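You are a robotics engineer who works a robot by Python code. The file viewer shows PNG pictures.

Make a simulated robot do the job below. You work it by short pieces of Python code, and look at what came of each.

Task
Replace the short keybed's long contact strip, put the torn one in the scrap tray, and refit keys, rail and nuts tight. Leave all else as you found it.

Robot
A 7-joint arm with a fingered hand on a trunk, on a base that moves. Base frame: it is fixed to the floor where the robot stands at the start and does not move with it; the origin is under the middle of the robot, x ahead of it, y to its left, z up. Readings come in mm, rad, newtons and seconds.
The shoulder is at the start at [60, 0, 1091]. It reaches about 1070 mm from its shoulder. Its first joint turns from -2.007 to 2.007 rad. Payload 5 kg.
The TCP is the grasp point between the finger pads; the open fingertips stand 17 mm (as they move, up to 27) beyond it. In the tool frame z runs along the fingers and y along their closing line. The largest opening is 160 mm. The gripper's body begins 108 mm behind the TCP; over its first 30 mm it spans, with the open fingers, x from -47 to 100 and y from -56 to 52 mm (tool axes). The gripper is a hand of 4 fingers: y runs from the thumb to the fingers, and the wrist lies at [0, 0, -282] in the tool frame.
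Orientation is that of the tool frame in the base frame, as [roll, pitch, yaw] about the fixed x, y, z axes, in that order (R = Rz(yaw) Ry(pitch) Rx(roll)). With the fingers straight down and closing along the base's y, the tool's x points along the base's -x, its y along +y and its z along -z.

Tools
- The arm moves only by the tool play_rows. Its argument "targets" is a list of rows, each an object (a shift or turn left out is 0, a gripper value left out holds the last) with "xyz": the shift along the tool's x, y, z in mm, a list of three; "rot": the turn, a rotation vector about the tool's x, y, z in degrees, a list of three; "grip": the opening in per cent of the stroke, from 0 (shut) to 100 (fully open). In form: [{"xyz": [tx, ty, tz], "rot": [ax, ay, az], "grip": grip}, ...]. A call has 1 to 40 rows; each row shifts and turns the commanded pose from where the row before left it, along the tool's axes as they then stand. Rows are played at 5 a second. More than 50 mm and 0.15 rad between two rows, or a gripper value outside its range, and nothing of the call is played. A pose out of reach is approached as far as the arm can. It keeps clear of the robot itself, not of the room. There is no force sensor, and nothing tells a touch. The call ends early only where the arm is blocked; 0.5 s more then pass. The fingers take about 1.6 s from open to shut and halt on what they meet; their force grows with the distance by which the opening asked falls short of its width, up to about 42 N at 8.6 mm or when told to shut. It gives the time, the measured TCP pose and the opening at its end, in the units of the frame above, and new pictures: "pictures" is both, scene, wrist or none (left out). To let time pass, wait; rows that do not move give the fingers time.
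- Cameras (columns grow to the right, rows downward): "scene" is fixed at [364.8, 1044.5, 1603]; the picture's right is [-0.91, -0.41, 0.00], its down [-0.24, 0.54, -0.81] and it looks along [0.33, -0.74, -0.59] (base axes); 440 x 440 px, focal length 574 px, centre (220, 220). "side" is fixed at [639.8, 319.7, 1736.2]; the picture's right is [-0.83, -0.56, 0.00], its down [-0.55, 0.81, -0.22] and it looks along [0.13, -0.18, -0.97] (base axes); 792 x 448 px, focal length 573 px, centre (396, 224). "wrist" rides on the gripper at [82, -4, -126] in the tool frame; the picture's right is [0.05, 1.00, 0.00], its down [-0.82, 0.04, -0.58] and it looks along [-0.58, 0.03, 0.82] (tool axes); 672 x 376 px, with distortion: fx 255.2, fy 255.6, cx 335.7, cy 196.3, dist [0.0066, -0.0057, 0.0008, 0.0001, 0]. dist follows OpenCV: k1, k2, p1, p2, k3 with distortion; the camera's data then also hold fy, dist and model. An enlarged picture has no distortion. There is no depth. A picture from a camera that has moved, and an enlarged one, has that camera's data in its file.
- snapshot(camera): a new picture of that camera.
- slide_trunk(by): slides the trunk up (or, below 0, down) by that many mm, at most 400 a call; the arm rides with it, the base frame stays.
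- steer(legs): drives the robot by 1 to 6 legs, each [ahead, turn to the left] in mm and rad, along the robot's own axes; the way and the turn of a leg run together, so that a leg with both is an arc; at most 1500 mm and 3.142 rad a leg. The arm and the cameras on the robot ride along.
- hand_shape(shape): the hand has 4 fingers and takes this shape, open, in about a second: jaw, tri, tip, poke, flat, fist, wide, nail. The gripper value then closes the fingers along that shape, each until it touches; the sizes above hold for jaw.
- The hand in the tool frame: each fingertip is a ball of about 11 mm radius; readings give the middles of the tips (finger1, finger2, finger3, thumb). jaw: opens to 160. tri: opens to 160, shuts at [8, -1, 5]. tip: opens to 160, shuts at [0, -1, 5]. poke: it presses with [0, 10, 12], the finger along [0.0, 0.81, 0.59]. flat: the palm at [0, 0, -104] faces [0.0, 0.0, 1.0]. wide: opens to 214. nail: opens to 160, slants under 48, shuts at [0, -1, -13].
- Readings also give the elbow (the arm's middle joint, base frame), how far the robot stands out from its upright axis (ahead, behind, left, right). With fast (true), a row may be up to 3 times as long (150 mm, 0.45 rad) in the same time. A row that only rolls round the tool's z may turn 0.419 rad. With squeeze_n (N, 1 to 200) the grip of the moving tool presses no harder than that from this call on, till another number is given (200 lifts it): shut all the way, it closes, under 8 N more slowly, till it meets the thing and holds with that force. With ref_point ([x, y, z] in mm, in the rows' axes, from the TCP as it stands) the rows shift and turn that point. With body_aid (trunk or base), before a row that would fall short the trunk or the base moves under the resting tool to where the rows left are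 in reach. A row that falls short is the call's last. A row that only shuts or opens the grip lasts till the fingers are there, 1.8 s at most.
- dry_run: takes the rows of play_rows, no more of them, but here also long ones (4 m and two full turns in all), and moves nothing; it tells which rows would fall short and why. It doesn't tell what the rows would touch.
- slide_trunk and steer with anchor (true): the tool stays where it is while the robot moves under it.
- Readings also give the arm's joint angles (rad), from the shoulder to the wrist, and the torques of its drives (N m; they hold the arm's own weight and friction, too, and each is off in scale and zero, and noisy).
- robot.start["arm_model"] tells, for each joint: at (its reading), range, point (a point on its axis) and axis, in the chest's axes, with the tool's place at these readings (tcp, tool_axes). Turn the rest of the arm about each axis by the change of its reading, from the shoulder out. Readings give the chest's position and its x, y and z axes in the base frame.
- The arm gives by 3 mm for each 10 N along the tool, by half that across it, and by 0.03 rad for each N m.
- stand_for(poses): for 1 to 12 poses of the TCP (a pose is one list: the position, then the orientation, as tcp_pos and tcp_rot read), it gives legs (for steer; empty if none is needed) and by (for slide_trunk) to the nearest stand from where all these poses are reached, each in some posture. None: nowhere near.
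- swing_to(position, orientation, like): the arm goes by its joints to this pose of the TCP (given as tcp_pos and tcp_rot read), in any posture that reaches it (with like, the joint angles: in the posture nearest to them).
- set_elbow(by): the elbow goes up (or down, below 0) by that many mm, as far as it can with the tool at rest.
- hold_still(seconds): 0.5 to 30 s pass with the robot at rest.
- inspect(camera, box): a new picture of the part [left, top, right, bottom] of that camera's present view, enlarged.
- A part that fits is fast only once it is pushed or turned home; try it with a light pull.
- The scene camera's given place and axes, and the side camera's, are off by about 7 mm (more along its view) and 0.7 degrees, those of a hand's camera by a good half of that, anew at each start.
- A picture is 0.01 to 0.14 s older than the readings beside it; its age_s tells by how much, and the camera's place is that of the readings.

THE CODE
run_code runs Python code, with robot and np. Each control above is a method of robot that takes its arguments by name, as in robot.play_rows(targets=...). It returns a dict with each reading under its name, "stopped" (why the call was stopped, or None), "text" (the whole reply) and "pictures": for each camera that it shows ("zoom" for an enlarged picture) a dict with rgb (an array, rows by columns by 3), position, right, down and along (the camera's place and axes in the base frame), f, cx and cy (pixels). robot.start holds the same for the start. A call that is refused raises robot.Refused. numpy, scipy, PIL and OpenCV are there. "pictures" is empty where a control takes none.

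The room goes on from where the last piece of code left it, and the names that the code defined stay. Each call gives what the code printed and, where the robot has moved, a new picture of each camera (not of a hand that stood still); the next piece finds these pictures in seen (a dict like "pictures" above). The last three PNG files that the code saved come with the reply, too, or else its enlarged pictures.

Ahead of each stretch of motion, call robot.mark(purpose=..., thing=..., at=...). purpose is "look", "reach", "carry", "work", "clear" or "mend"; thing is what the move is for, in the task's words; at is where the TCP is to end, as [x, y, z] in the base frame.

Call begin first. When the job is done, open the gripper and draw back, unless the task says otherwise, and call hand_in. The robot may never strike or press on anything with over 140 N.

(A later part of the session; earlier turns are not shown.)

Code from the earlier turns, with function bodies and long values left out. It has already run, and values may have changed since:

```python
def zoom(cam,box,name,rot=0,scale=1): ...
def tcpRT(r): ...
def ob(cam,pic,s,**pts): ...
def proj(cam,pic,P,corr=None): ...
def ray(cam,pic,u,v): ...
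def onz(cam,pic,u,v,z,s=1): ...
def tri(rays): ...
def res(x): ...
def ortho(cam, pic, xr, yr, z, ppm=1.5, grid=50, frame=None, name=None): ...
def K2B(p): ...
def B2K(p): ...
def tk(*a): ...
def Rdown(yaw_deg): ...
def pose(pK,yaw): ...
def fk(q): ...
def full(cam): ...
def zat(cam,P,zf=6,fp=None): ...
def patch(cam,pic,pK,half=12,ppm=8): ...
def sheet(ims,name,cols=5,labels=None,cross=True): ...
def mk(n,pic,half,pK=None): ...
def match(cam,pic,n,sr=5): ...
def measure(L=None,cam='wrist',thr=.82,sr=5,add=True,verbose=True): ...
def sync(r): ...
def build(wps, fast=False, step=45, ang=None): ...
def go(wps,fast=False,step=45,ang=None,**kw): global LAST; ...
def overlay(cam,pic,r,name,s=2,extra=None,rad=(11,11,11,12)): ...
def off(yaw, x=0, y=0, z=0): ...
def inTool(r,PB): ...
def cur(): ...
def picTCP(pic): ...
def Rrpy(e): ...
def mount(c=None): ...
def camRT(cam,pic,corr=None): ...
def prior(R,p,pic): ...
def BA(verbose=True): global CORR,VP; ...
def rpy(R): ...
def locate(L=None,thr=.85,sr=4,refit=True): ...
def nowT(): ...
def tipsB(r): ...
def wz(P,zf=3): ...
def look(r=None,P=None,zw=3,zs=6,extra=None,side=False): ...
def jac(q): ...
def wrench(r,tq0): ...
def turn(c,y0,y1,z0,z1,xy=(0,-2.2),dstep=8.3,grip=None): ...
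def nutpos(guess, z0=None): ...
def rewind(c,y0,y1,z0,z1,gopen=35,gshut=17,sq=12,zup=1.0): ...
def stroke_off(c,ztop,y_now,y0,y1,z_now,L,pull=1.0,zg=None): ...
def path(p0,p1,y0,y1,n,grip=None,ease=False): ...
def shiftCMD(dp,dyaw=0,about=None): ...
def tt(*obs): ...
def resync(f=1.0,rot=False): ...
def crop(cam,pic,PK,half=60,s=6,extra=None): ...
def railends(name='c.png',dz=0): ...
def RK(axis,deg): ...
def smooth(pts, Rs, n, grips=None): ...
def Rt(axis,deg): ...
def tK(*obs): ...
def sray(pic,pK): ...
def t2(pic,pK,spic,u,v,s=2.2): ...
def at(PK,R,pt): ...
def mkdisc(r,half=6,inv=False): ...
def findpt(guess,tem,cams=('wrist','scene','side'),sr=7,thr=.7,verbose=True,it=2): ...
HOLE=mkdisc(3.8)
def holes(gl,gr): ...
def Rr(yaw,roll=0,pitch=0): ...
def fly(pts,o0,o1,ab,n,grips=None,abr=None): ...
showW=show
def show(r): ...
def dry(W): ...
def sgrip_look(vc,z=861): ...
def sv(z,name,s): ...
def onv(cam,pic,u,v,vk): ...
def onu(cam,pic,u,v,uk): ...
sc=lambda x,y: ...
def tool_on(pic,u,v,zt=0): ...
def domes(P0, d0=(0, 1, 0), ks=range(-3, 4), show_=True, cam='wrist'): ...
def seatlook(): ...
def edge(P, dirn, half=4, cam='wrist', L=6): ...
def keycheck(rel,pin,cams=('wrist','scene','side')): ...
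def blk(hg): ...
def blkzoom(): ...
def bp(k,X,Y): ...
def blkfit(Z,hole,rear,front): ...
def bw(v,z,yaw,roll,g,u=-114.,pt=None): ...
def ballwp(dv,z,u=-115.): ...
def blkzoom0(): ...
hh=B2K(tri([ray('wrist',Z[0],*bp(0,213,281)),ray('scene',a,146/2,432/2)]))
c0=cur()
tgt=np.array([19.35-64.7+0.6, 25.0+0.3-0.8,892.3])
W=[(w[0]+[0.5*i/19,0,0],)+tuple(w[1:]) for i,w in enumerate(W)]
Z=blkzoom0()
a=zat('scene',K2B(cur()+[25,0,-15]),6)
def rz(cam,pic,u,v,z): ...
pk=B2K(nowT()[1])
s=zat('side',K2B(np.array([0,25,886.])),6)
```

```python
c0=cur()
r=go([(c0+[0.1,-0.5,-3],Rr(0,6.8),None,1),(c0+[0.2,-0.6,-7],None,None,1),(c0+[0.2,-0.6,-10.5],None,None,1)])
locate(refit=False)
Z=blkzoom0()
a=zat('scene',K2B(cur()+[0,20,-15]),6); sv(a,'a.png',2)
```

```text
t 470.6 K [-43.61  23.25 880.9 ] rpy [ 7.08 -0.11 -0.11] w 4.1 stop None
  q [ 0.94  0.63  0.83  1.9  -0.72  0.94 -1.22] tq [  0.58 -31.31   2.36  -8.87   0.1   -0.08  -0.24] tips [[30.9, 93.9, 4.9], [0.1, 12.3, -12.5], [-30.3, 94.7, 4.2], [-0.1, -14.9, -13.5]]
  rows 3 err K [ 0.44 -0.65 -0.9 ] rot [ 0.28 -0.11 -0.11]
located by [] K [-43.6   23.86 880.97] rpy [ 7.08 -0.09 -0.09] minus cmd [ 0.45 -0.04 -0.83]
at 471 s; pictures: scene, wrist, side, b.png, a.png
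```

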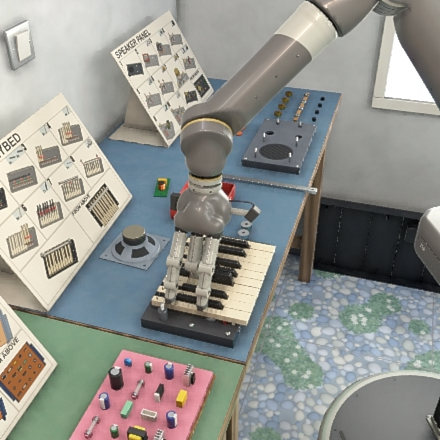

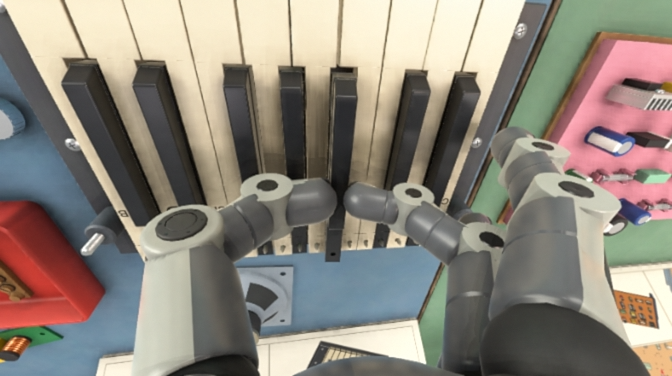

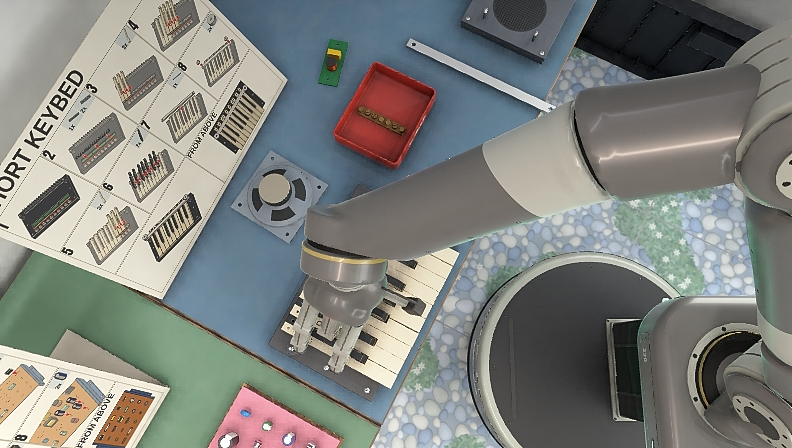

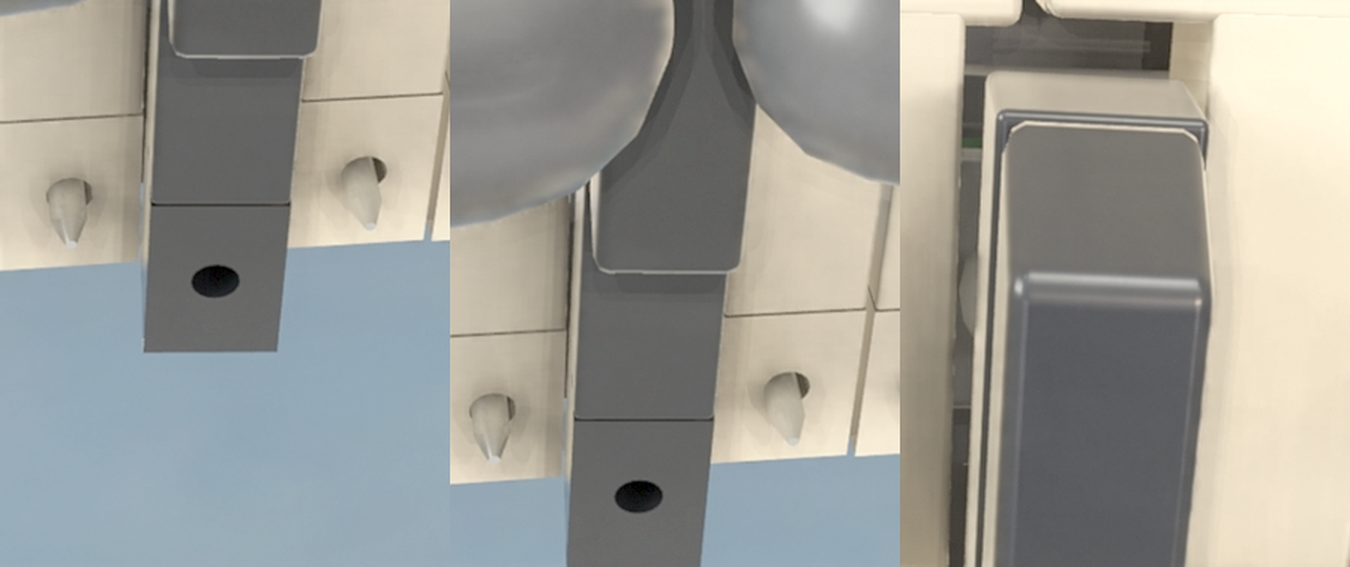

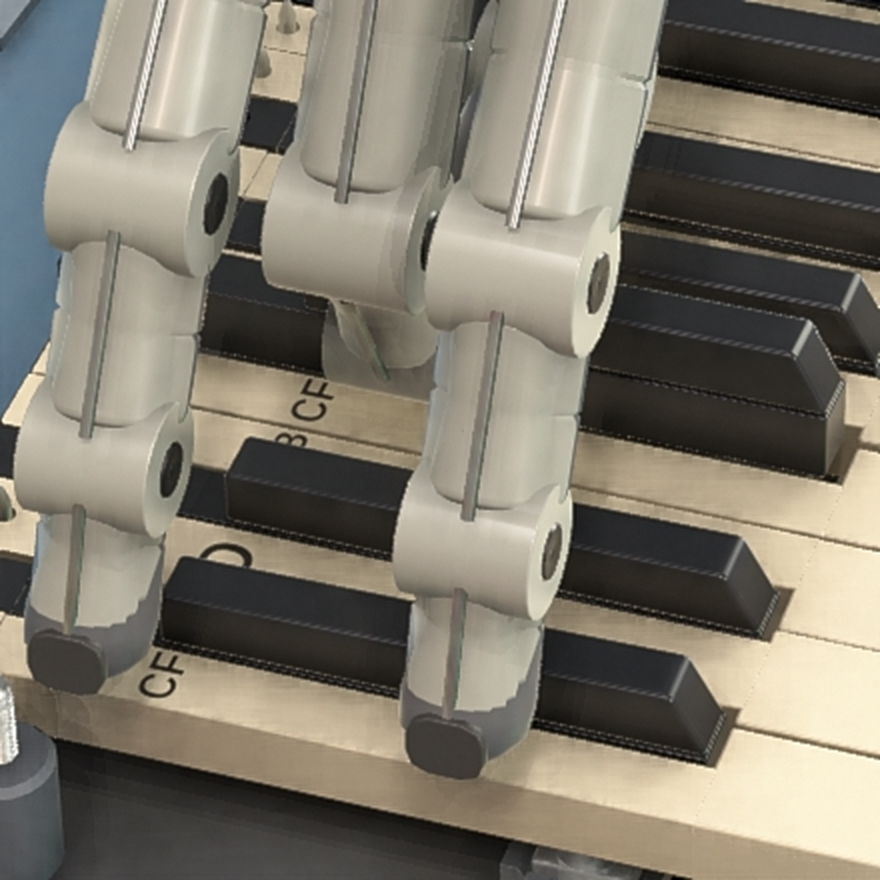

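```python
pk=B2K(nowT()[1])
print('pinG',rz('wrist',Z[0],*bp(0,72,243),870.4),'pinF',rz('wrist',Z[0],*bp(0,371,225),870.4),'hole',rz('wrist',Z[0],*bp(0,215,281),pk[2]-5.9))
c0=cur()
r=go([(c0+[-0.1,0.3,-2.5],None,None,1),(c0+[-0.1,0.4,-4.6],None,None,1),(None,None,None,1),(None,None,13,1)])
locate(refit=False)
Z=blkzoom0()
a=zat('scene',K2B(cur()+[0,20,-10]),6); sv(a,'a.png',2)
```

```text
pinG [ 19.81  11.41 870.4 ] pinF [ 19.73  37.46 870.4 ] hole [ 20.44  23.22 875.07]
t 472.4 K [-43.41  25.04 876.7 ] rpy [ 7.08 -0.11 -0.11] w 12.6 stop None
  q [ 0.94  0.64  0.83  1.9  -0.72  0.93 -1.22] tq [  0.5  -30.02   2.13  -8.77   0.08   0.06  -0.25] tips [[29.6, 122.4, -13.6], [0.0, 17.4, -11.7], [-30.4, 122.1, -12.5], [-0.5, -18.5, -14.1]]
  rows 4 err K [ 0.74  0.74 -0.5 ] rot [ 0.28 -0.11 -0.11]
located by [] K [-43.67  25.14 877.04] rpy [ 7.11 -0.15 -0.11] minus cmd [ 0.48  0.84 -0.16]
at 472 s; pictures: scene, wrist, side, b.png, a.png
```

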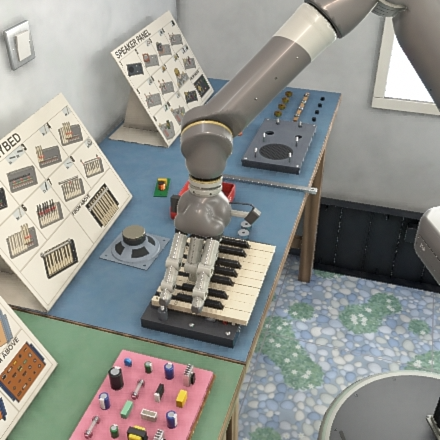

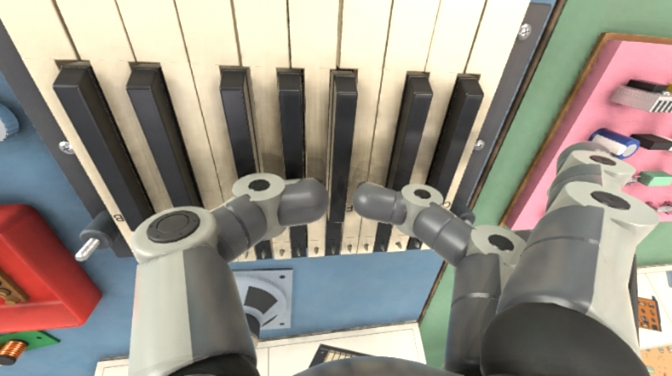

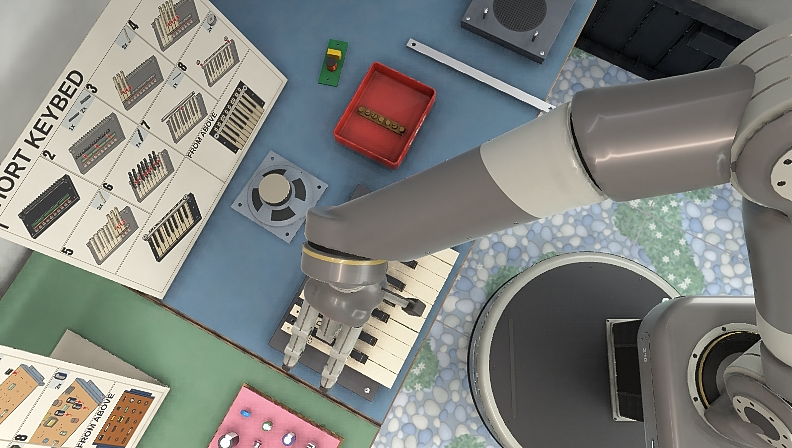

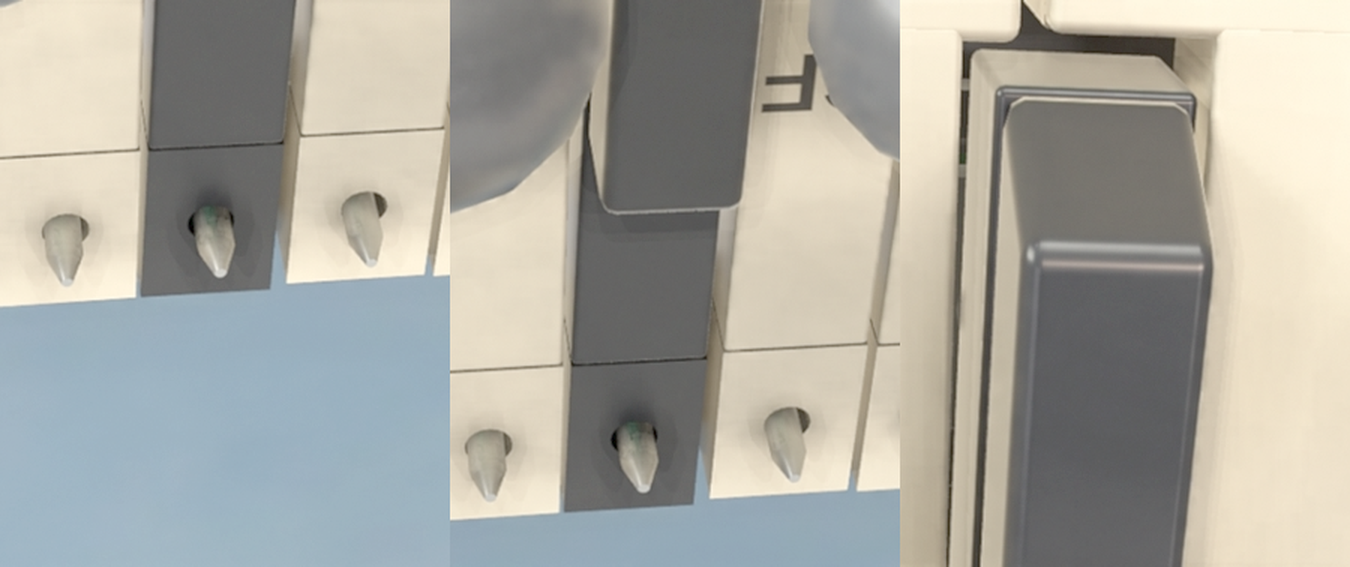

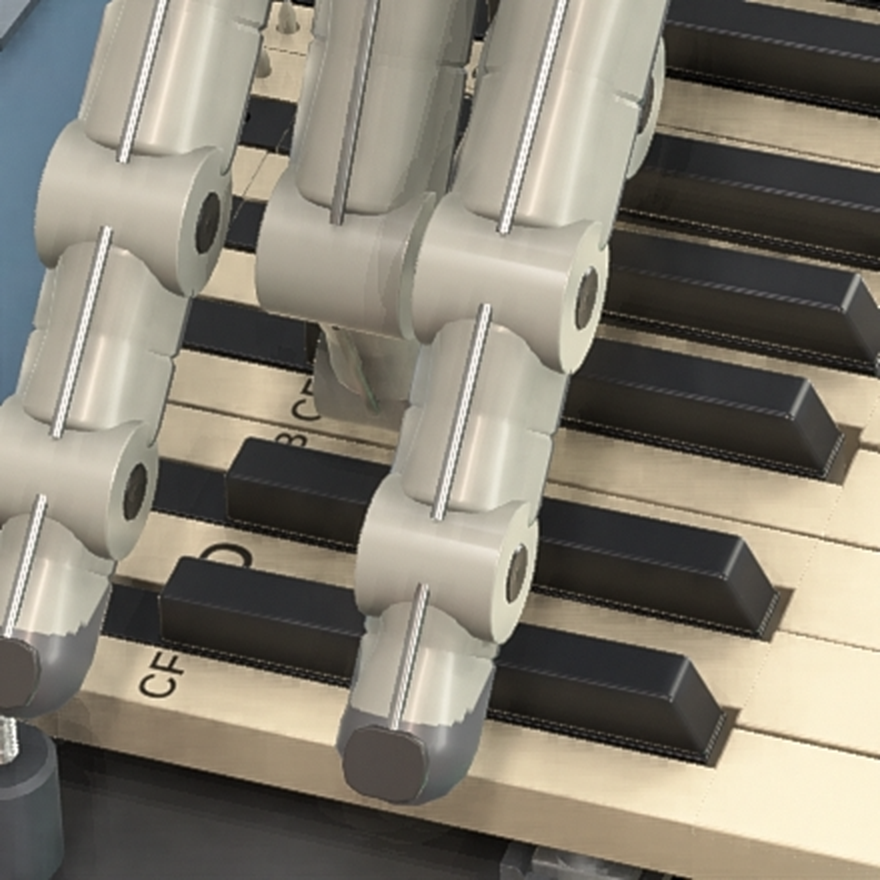

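```python
hf=findpt(np.array([-182.5,-415.5,827.6]),HOLE,cams=('scene','side'),sr=6,thr=.5)
hr=findpt(np.array([79.,-418,827.6]),HOLE,cams=('scene','side'),sr=6,thr=.5)
print(np.linalg.norm(hf-hr),(hf+hr)/2,np.degrees(np.arctan2(hr[1]-hf[1],hr[0]-hf[0])))
```

```text
['scene 0.95', 'side 0.66'] [-182.59 -418.08  827.59] True
['scene 0.00', 'side 0.98'] [  79.73 -417.73  827.6 ] z assumed
262.3197513664494 [ -51.43 -417.91  827.59] 0.07680843970994128
at 472 s; pictures: 2434_zoom.png, 2435_zoom.png, 2436_zoom.png
```

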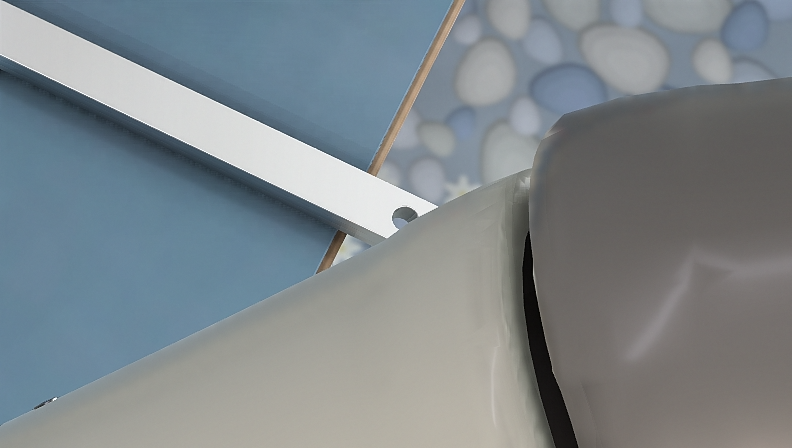

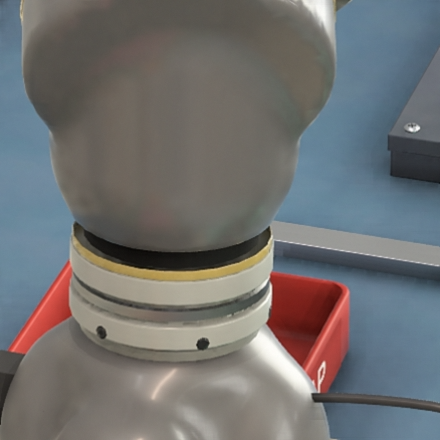

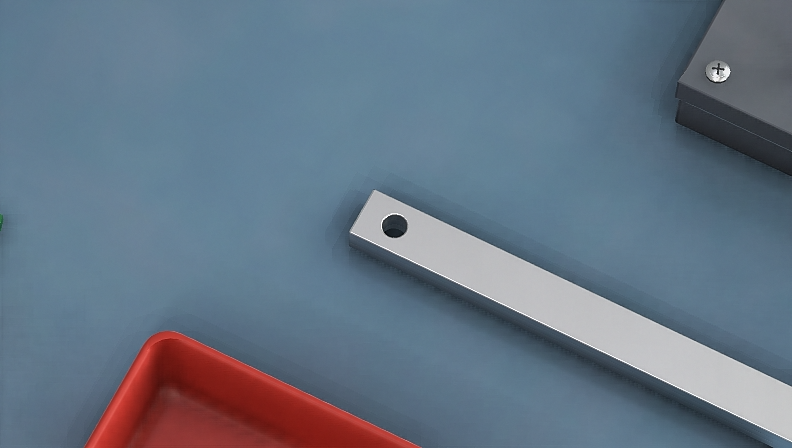

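```python
c0=cur(); tgt=np.array([-50.7,-417.7,824.4])
W=fly([c0+[0,0,14],c0+[-2,-25,34],np.array([-48,-200,912]),np.array([-50,-370,895]),tgt+[0,3,34],tgt+[0,0,10],tgt],(0,6.8,0),(0.1,8,0),(0.1,0.85),17,grips=([0,0.2,0.5,1],[13,13,19,19]))
W=[(c0+[0,0,7],None,None,1)]+W
showW(W)
for w in W[8:]: print(np.round(w[0]+off(w[1],-30,124,-14.5),0))
print(robot.dry_run(targets=build(W)[0])['text'][:200])
```

```text
[-44.2  24.3 884.2] 7.0 0.0 None
[-44.8  15.7 897.9] 16.2 0.0 13.0
[-45.8   1.2 907.1] 17.2 0.0 13.0
[-46.3 -21.  911.1] 22.6 0.1 13.0
[-46.6 -49.6 911.4] 28.6 0.1 13.7
[-46.9 -82.3 911.5] 32.7 0.1 14.9
[ -47.2 -118.1  911.7] 35.9 0.1 16.1
[ -47.6 -156.3  911.8] 38.1 0.1 17.2
[ -48.  -195.7  911.7] 39.5 0.1 18.4
[ -48.4 -235.5  908.4] 39.9 0.1 19.0
[ -48.9 -274.8  904.5] 39.5 0.1 19.0
[ -49.3 -312.7  900.7] 38.1 0.1 19.0
[ -49.7 -348.4  897.1] 35.8 0.1 19.0
[ -50.1 -378.2  887.4] 31.4 0.1 19.0
[ -50.5 -400.4  869.8] 28.3 0.1 19.0
[ -50.7 -413.7  852.1] 22.1 0.0 19.0
[ -50.7 -417.   835.3] 17.1 0.0 19.0
[ -50.7 -417.7  824.4] 10.9 0.0 19.0
[-18. -75. 942.]
[ -19. -114.  939.]
[ -19. -154.  935.]
[ -19. -192.  932.]
[ -20. -227.  928.]
[ -20. -257.  919.]
[ -21. -280.  901.]
[ -21. -293.  884.]
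[ -21. -296.  867.]
[ -21. -297.  856.]
every row is in reach
fingertips at the last pose, as now bent (base frame): [[741.0, -35.0, 853.0], [783.0, -135.0, 837.0], [801.0, -28.0, 852.0], [787.0, -170.0, 834.0]]
at 472 s; pictures: scene, wrist, side
```

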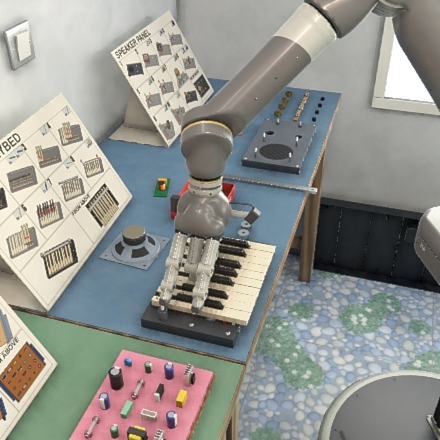

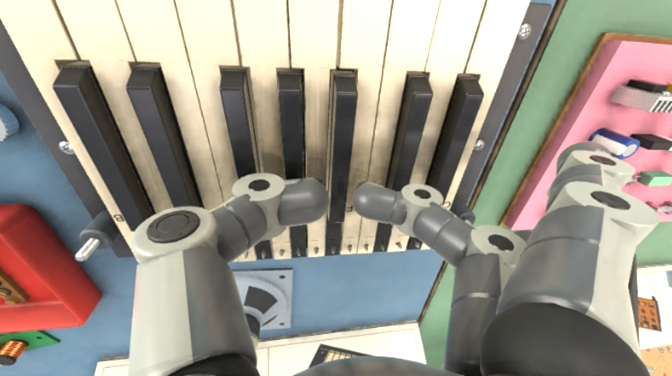

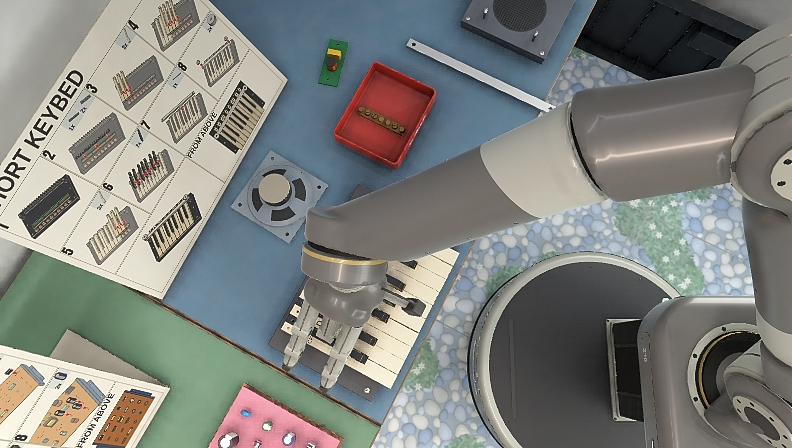

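```python
W=W[:-1]+[(tgt+[0,0,3.5],W[-1][1],19,1),W[-1]]
robot.mark(purpose='reach',thing='rail',at=K2B(np.array([-51.4,-416.7,823.3])).tolist())
r=go(W)
locate(refit=False); pk=B2K(nowT()[1])
hf=findpt(np.array([-182.6,-418,827.6]),HOLE,sr=4,thr=.5); hr=findpt(np.array([79.7,-417.8,827.6]),HOLE,sr=4,thr=.5)
print('centre rel',(hf+hr)/2-pk)
print(edge((pk[0]-35,-409.9,827.6),'v',3),edge((pk[0]-35,-425.9,827.6),'v',3))
a,b,c=look(zw=3,zs=6)
```

```text
t 476.5 K [ -51.26 -417.42  822.6 ] rpy [8.06 0.06 0.24] w 17.8 stop None
  q [ 1.58  0.89  0.71  1.58 -0.81  1.12 -2.13] tq [  1.21 -39.85   3.    -8.52   0.13   0.33  -0.18] tips [[29.8, 123.9, -14.9], [0.8, 18.8, -11.4], [-30.0, 124.0, -15.4], [-0.1, -22.0, -13.4]]
  rows 19 err K [-0.56  0.28 -1.8 ] rot [0.06 0.06 0.14]
located by [] K [ -51.33 -417.04  822.53] rpy [ 8.14 -0.03  0.22] minus cmd [-0.63  0.66 -1.87]
['wrist 0.00', 'scene 0.95', 'side 0.94'] [-182.6  -418.05  827.61] True
['wrist 0.90', 'scene 0.89', 'side 0.98'] [  79.37 -417.25  827.85] True
centre rel [-0.29 -0.61  5.2 ]
(-409.74, -10.4) (-426.62, 5.5)
at 477 s; pictures: scene, wrist, side, a.png, b.png
```

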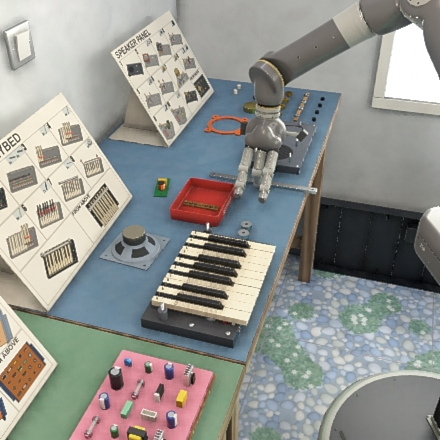

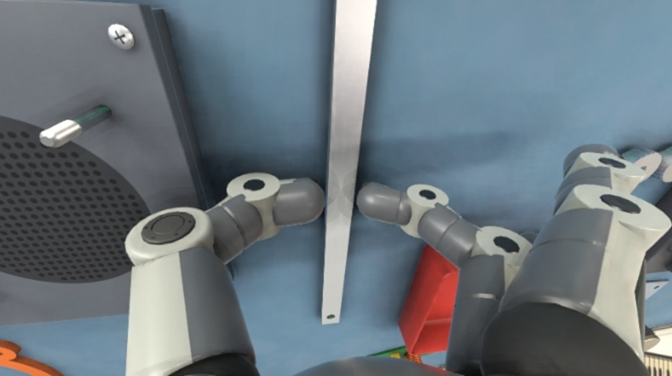

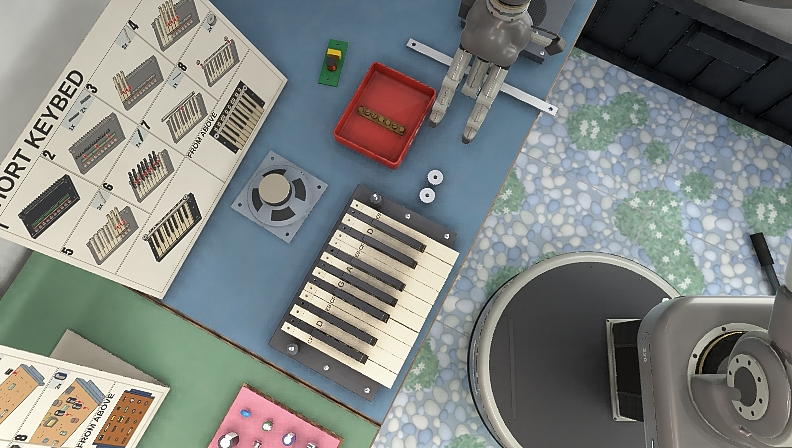

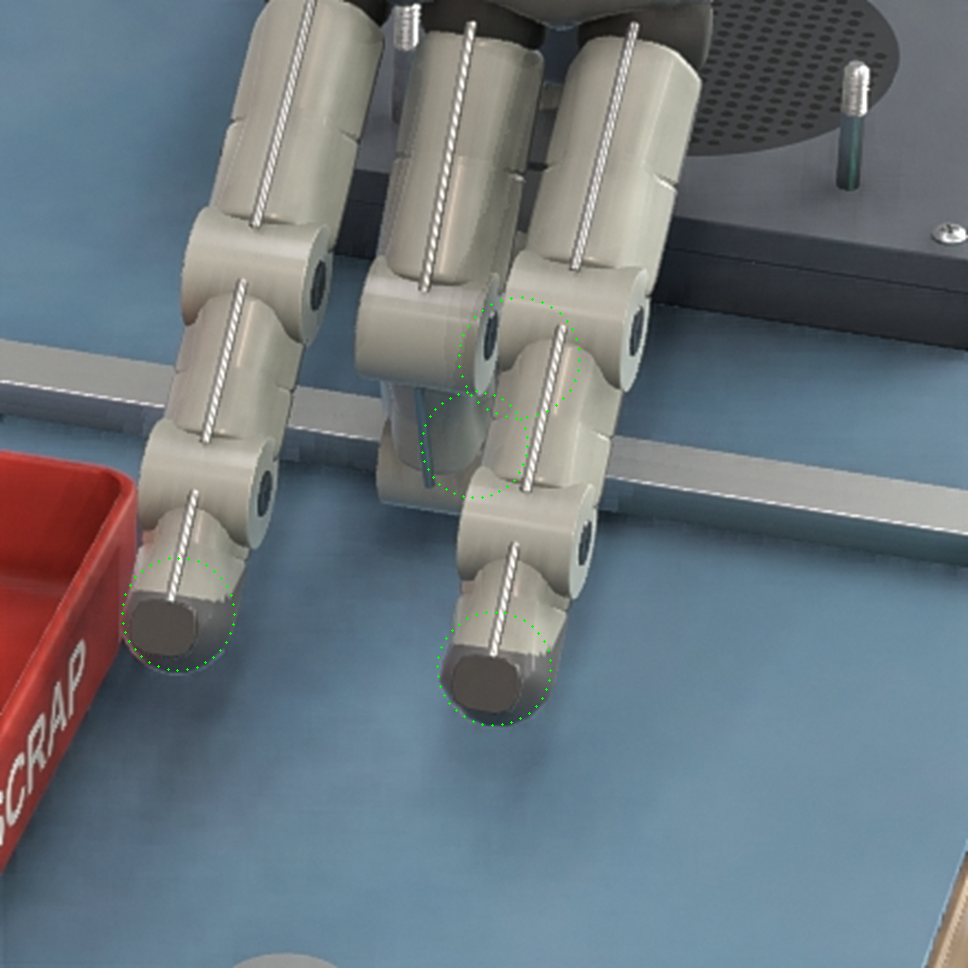

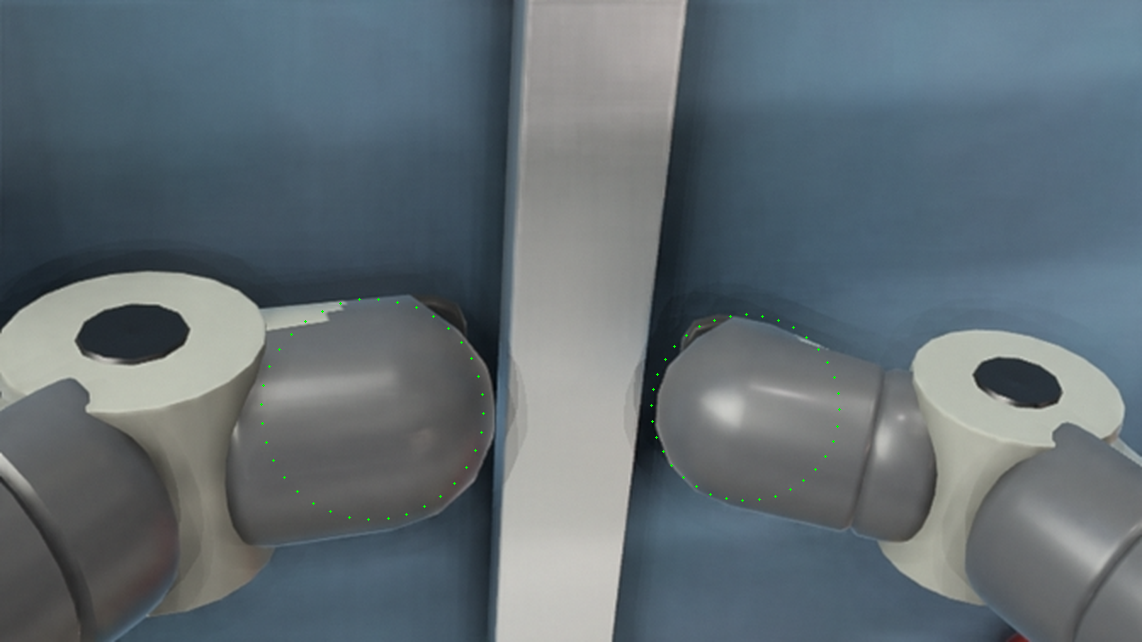

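```python
c0=cur()+[-0.2,0.3,0.6]
r=go([(c0,None,None,1),(c0,None,0,1),(c0+[0,0,3],None,0,1),(c0+[0,0,8],None,0,1),(c0+[0,0,15],None,0,1)],squeeze_n=6)
locate(refit=False); pk=B2K(nowT()[1])
hf=findpt(np.array([-182.6,-418,pk[2]+4.4]),HOLE,sr=6,thr=.5); hr=findpt(np.array([79.7,-417.8,pk[2]+4.4]),HOLE,sr=6,thr=.5)
print('centre rel',(hf+hr)/2-pk,'diff',hr-hf)
a,b,c=look(zw=3,zs=3)
```

```text
t 478.6 K [ -51.77 -416.65  838.6 ] rpy [ 8.06 -0.06  0.24] w 8.1 stop None
  q [ 1.58  0.86  0.72  1.59 -0.8   1.15 -2.14] tq [  0.32 -38.48   2.79  -9.05   0.1    0.53  -0.26] tips [[29.2, 106.7, -0.8], [-0.3, 14.1, -11.9], [-29.4, 96.6, 2.2], [-0.4, -18.9, -14.1]]
  rows 5 err K [-0.87  0.75 -1.4 ] rot [ 0.06 -0.06  0.14]
located by [] K [ -52.03 -416.6   838.49] rpy [ 8.15 -0.05  0.23] minus cmd [-1.13  0.8  -1.51]
['wrist 0.00', 'scene 0.91', 'side 0.97'] [-183.08 -418.51  842.55] True
['wrist 0.90', 'scene 0.85', 'side 0.96'] [  78.83 -417.83  842.8 ] True
centre rel [-0.09 -1.58  4.18] diff [261.91   0.68   0.25]
at 479 s; pictures: scene, wrist, side, a.png, b.png
```

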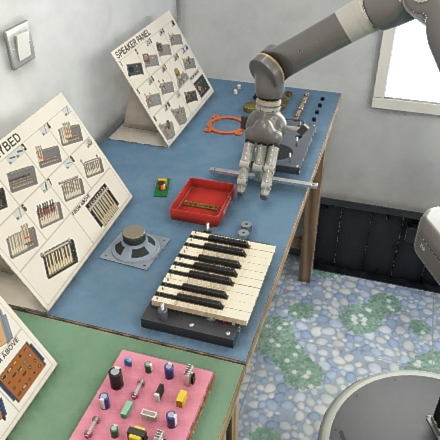

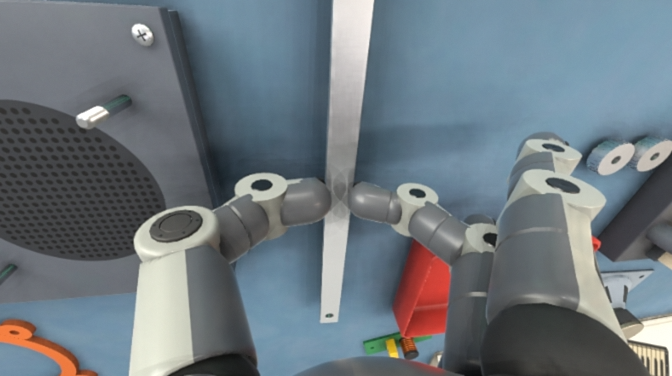

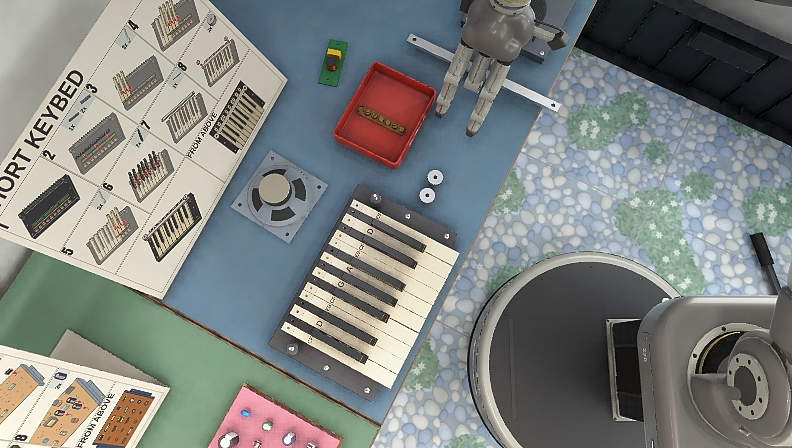

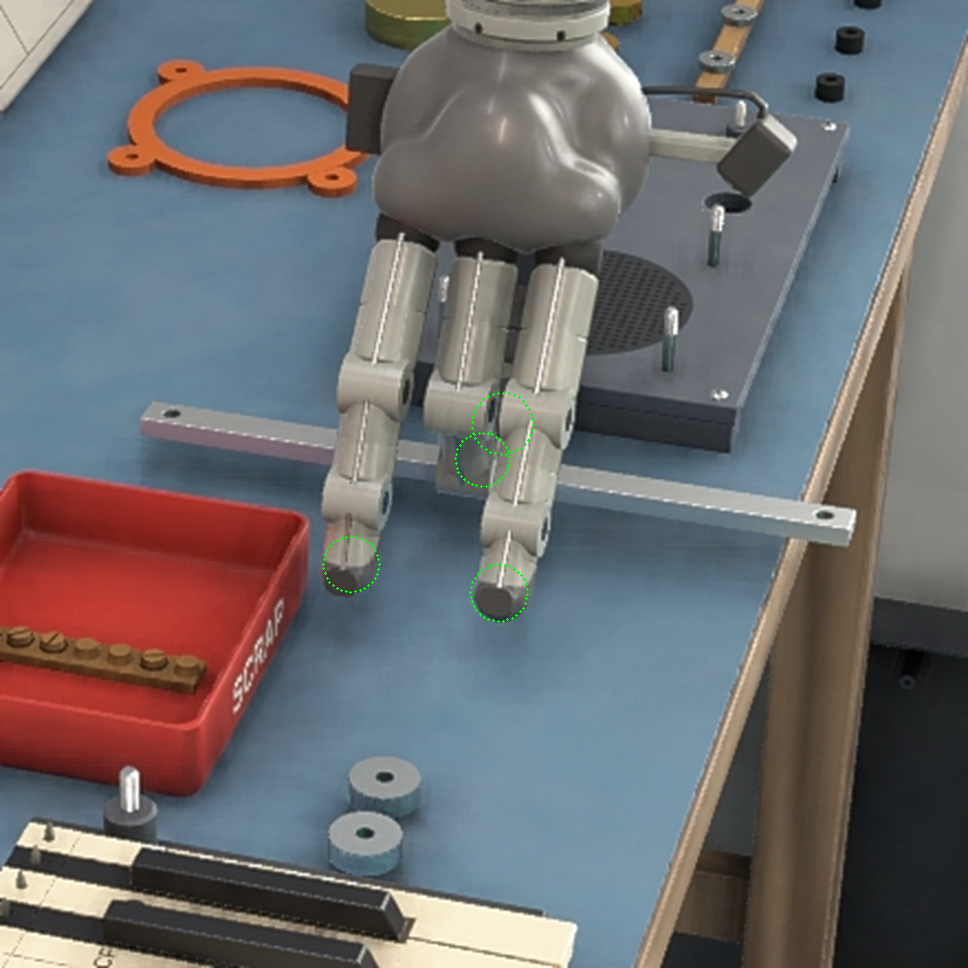

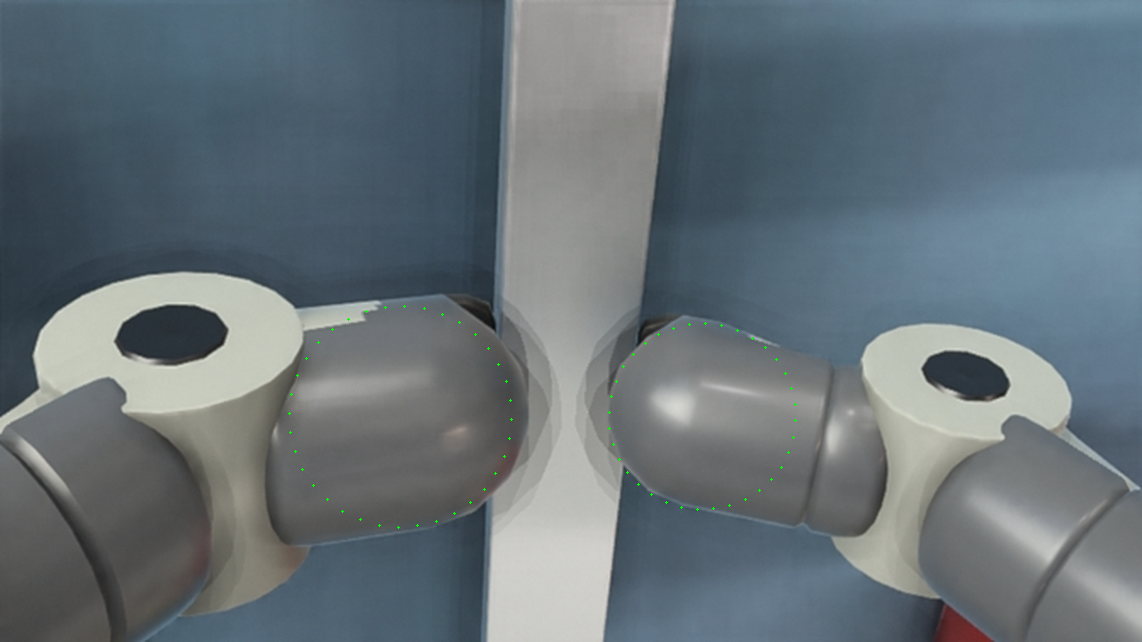

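```python
c0=cur(); tgt=np.array([1.2,-2.0,886.8])
W=fly([c0+[0,1,22],c0+[2,18,58],np.array([-30,-220,908]),np.array([-3,-50,908]),tgt+[0,-5,13],tgt],(0.1,8,0),(-89.9,8,0),(0.2,0.87),22)
W=[(c0+[0,0.2,6],None,None,1),(c0+[0,0.5,15],None,None,1)]+W
showW(W)
print(robot.dry_run(targets=build(W)[0])['text'][:200])
```

```text
[ -50.9 -417.2  846. ] 6.0 0.0 None
[ -50.9 -416.9  855. ] 9.0 0.0 None
[ -50.5 -413.3  868.4] 13.9 0.0 None
[ -50.  -408.6  878.2] 10.9 0.0 None
[ -49.2 -401.4  889.7] 13.5 0.0 None
[ -47.8 -388.6  897.4] 15.0 0.0 None
[ -45.7 -369.4  899.7] 19.4 2.5 None
[ -43.4 -347.2  900.9] 22.4 4.8 None
[ -40.9 -323.1  902.3] 24.3 5.5 None
[ -38.2 -297.5  903.7] 25.8 6.1 None
[ -35.3 -270.7  905.2] 27.0 6.5 None
[ -32.4 -243.2  906.7] 27.7 6.9 None
[ -29.1 -215.3  907.8] 28.1 7.1 None
[ -24.8 -187.6  908. ] 28.1 7.2 None
[ -20.5 -160.2  908. ] 27.7 7.1 None
[ -16.3 -133.6  908. ] 27.0 7.0 None
[ -12.2 -108.1  908. ] 25.8 6.7 None
[ -8.4 -84.1 908. ] 24.3 6.3 None
[ -5.  -62.  907.8] 22.4 5.8 None
[ -2.4 -42.2 906.2] 20.0 5.2 None
[ -0.6 -25.4 903. ] 17.3 4.5 None
[  0.5 -12.9 898.4] 13.3 0.6 None
[  1.   -5.8 892. ] 9.6 0.0 None
[  1.2  -2.  886.8] 6.4 0.0 None
every row is in reach
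fingertips at the last pose, as now bent (base frame): [[891.0, 311.0, 902.0], [802.0, 270.0, 900.0], [889.0, 250.0, 897.0], [770.0, 267.0, 898.0]]
at 479 s; pictures: scene, wrist, side
```

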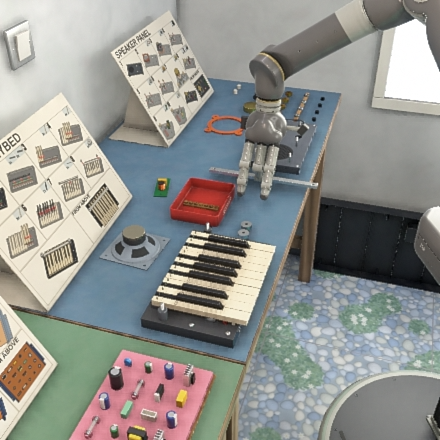

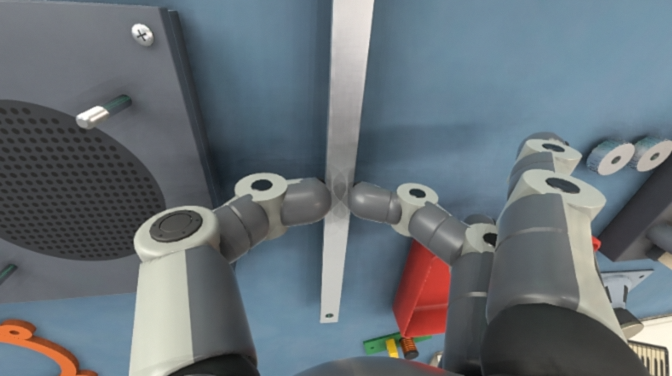

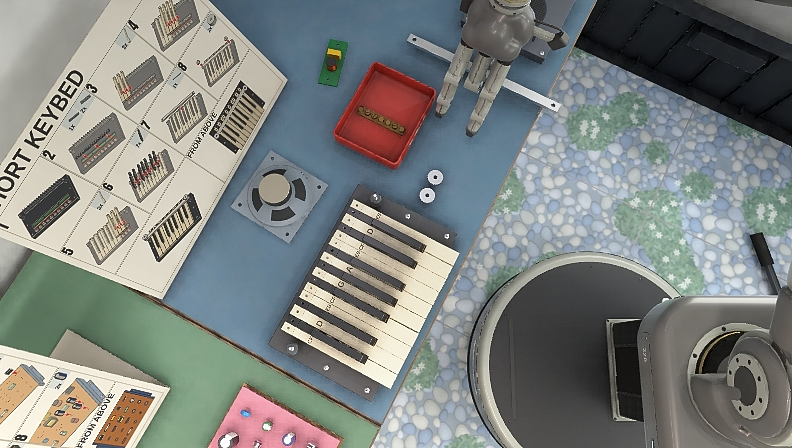

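```python
W[-1]=(W[-1][0]+[0,0,1.2],)+tuple(W[-1][1:]); W[-2]=(W[-2][0]+[0,0,0.7],)+tuple(W[-2][1:])
robot.mark(purpose='carry',thing='rail',at=K2B(np.array([0.9,-1.3,876])).tolist())
r=go(W)
locate(refit=False); pk=B2K(nowT()[1])
hl=findpt(np.array([-1.05,129.8,pk[2]+4.2]),HOLE,sr=6,thr=.5); hr=findpt(np.array([-0.35,-132.2,pk[2]+4.2]),HOLE,sr=6,thr=.5)
print('centre rel',(hl+hr)/2-pk,'diff',hl-hr)
railends('a.png',10)
```

```text
t 483.9 K [  0.11  -1.96 887.2 ] rpy [  8.11   0.17 -89.73] w 7.8 stop None
  q [ 0.62  0.52  0.43  1.88 -0.58  0.79  0.3 ] tq [  0.91 -33.65  -0.45 -10.09  -0.09  -0.39  -0.21] tips [[29.5, 106.4, -0.1], [0.1, 15.6, -10.7], [-29.2, 94.5, 5.5], [-0.4, -16.9, -14.9]]
  rows 24 err K [-1.09  0.04 -0.8 ] rot [ 0.17 -0.11  0.17]
located by ['tD', 'tE', 'tF', 'tG', 'tC2', 'g9'] K [  0.2   -1.65 887.42] rpy [  8.13   0.27 -89.73] minus cmd [-1.    0.35 -0.58]
['wrist 0.00', 'scene 0.92', 'side 0.98'] [ -1.24 129.27 892.05] True
['wrist 0.90', 'scene 0.00', 'side 0.94'] [   0.09 -132.76  891.07] True
centre rel [-0.77 -0.1   4.14] diff [ -1.33 262.03   0.98]
at 484 s; pictures: scene, wrist, side, a.png
```

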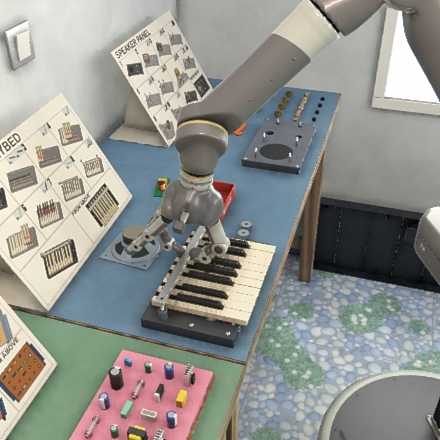

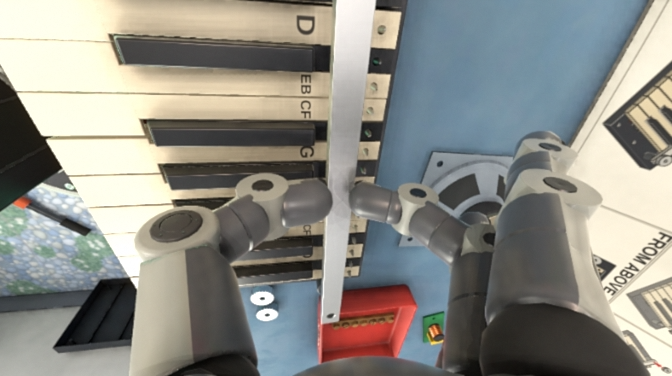

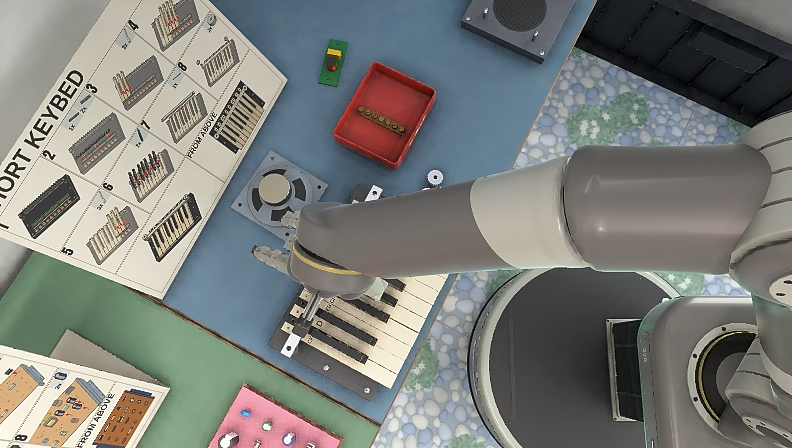

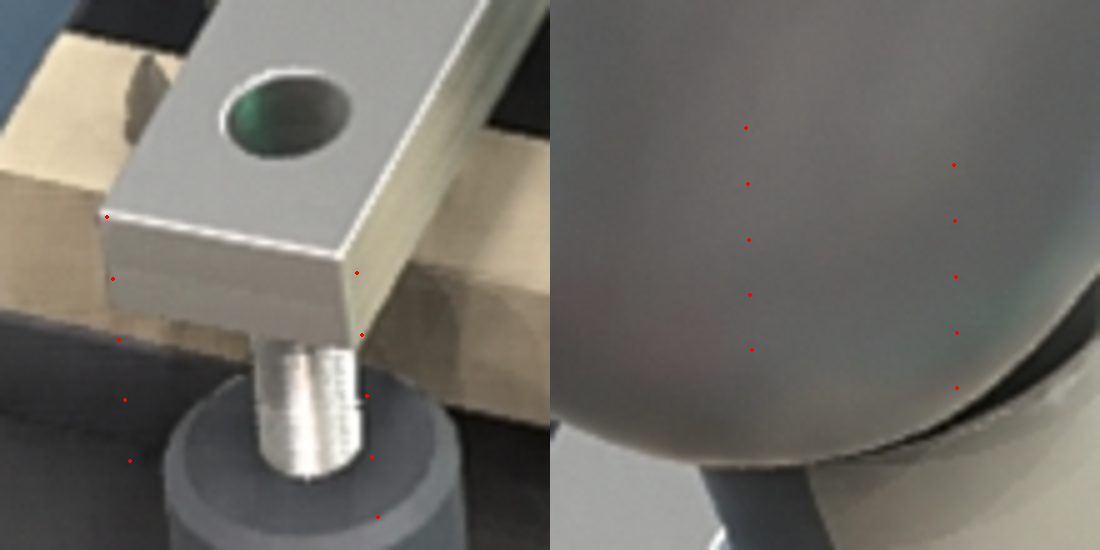

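```python
c0=cur()
r=go([(c0+[-0.1,0.5,-2.5],Rr(-90.03,7.7),None,1),(c0+[-0.1,0.55,-5.5],Rr(-90.03,7.3),None,1),(c0+[-0.1,0.55,-8.5],Rr(-90.03,7),None,1),(c0+[-0.1,0.55,-11.2],None,None,1)])
locate(refit=False); pk=B2K(nowT()[1])
s=[zat('side',K2B(np.array([-1,v,880.])),6) for v in (129.8,-132.2)]
sheet([np.asarray(crop('side',z,[-1,v,880.],55,5,[])) for z,v in zip(s,(129.8,-132.2))],'b.png',2,cross=False)
railends('a.png',3)
sv(wz(K2B(np.array([0,-125,878.])),6),'c.png',1.5)
```

```text
t 485.2 K [ -0.23  -1.42 876.1 ] rpy [  7.31  -0.06 -90.3 ] w 6.4 stop None
  q [ 0.6   0.54  0.42  1.86 -0.59  0.8   0.31] tq [  0.14 -34.12  -0.23  -9.78  -0.17  -0.33  -0.21] tips [[29.5, 106.4, -0.1], [-0.2, 14.5, -10.6], [-29.2, 94.5, 5.5], [-0.3, -18.2, -13.4]]
  rows 4 err K [-1.33  0.03 -0.7 ] rot [-0.06 -0.31 -0.27]
located by ['tD', 'tE', 'tF', 'tC2', 'g9'] K [  0.64  -0.59 876.64] rpy [  7.24  -0.02 -90.23] minus cmd [-0.46  0.86 -0.16]
at 485 s; pictures: scene, wrist, side, b.png, a.png, c.png
```

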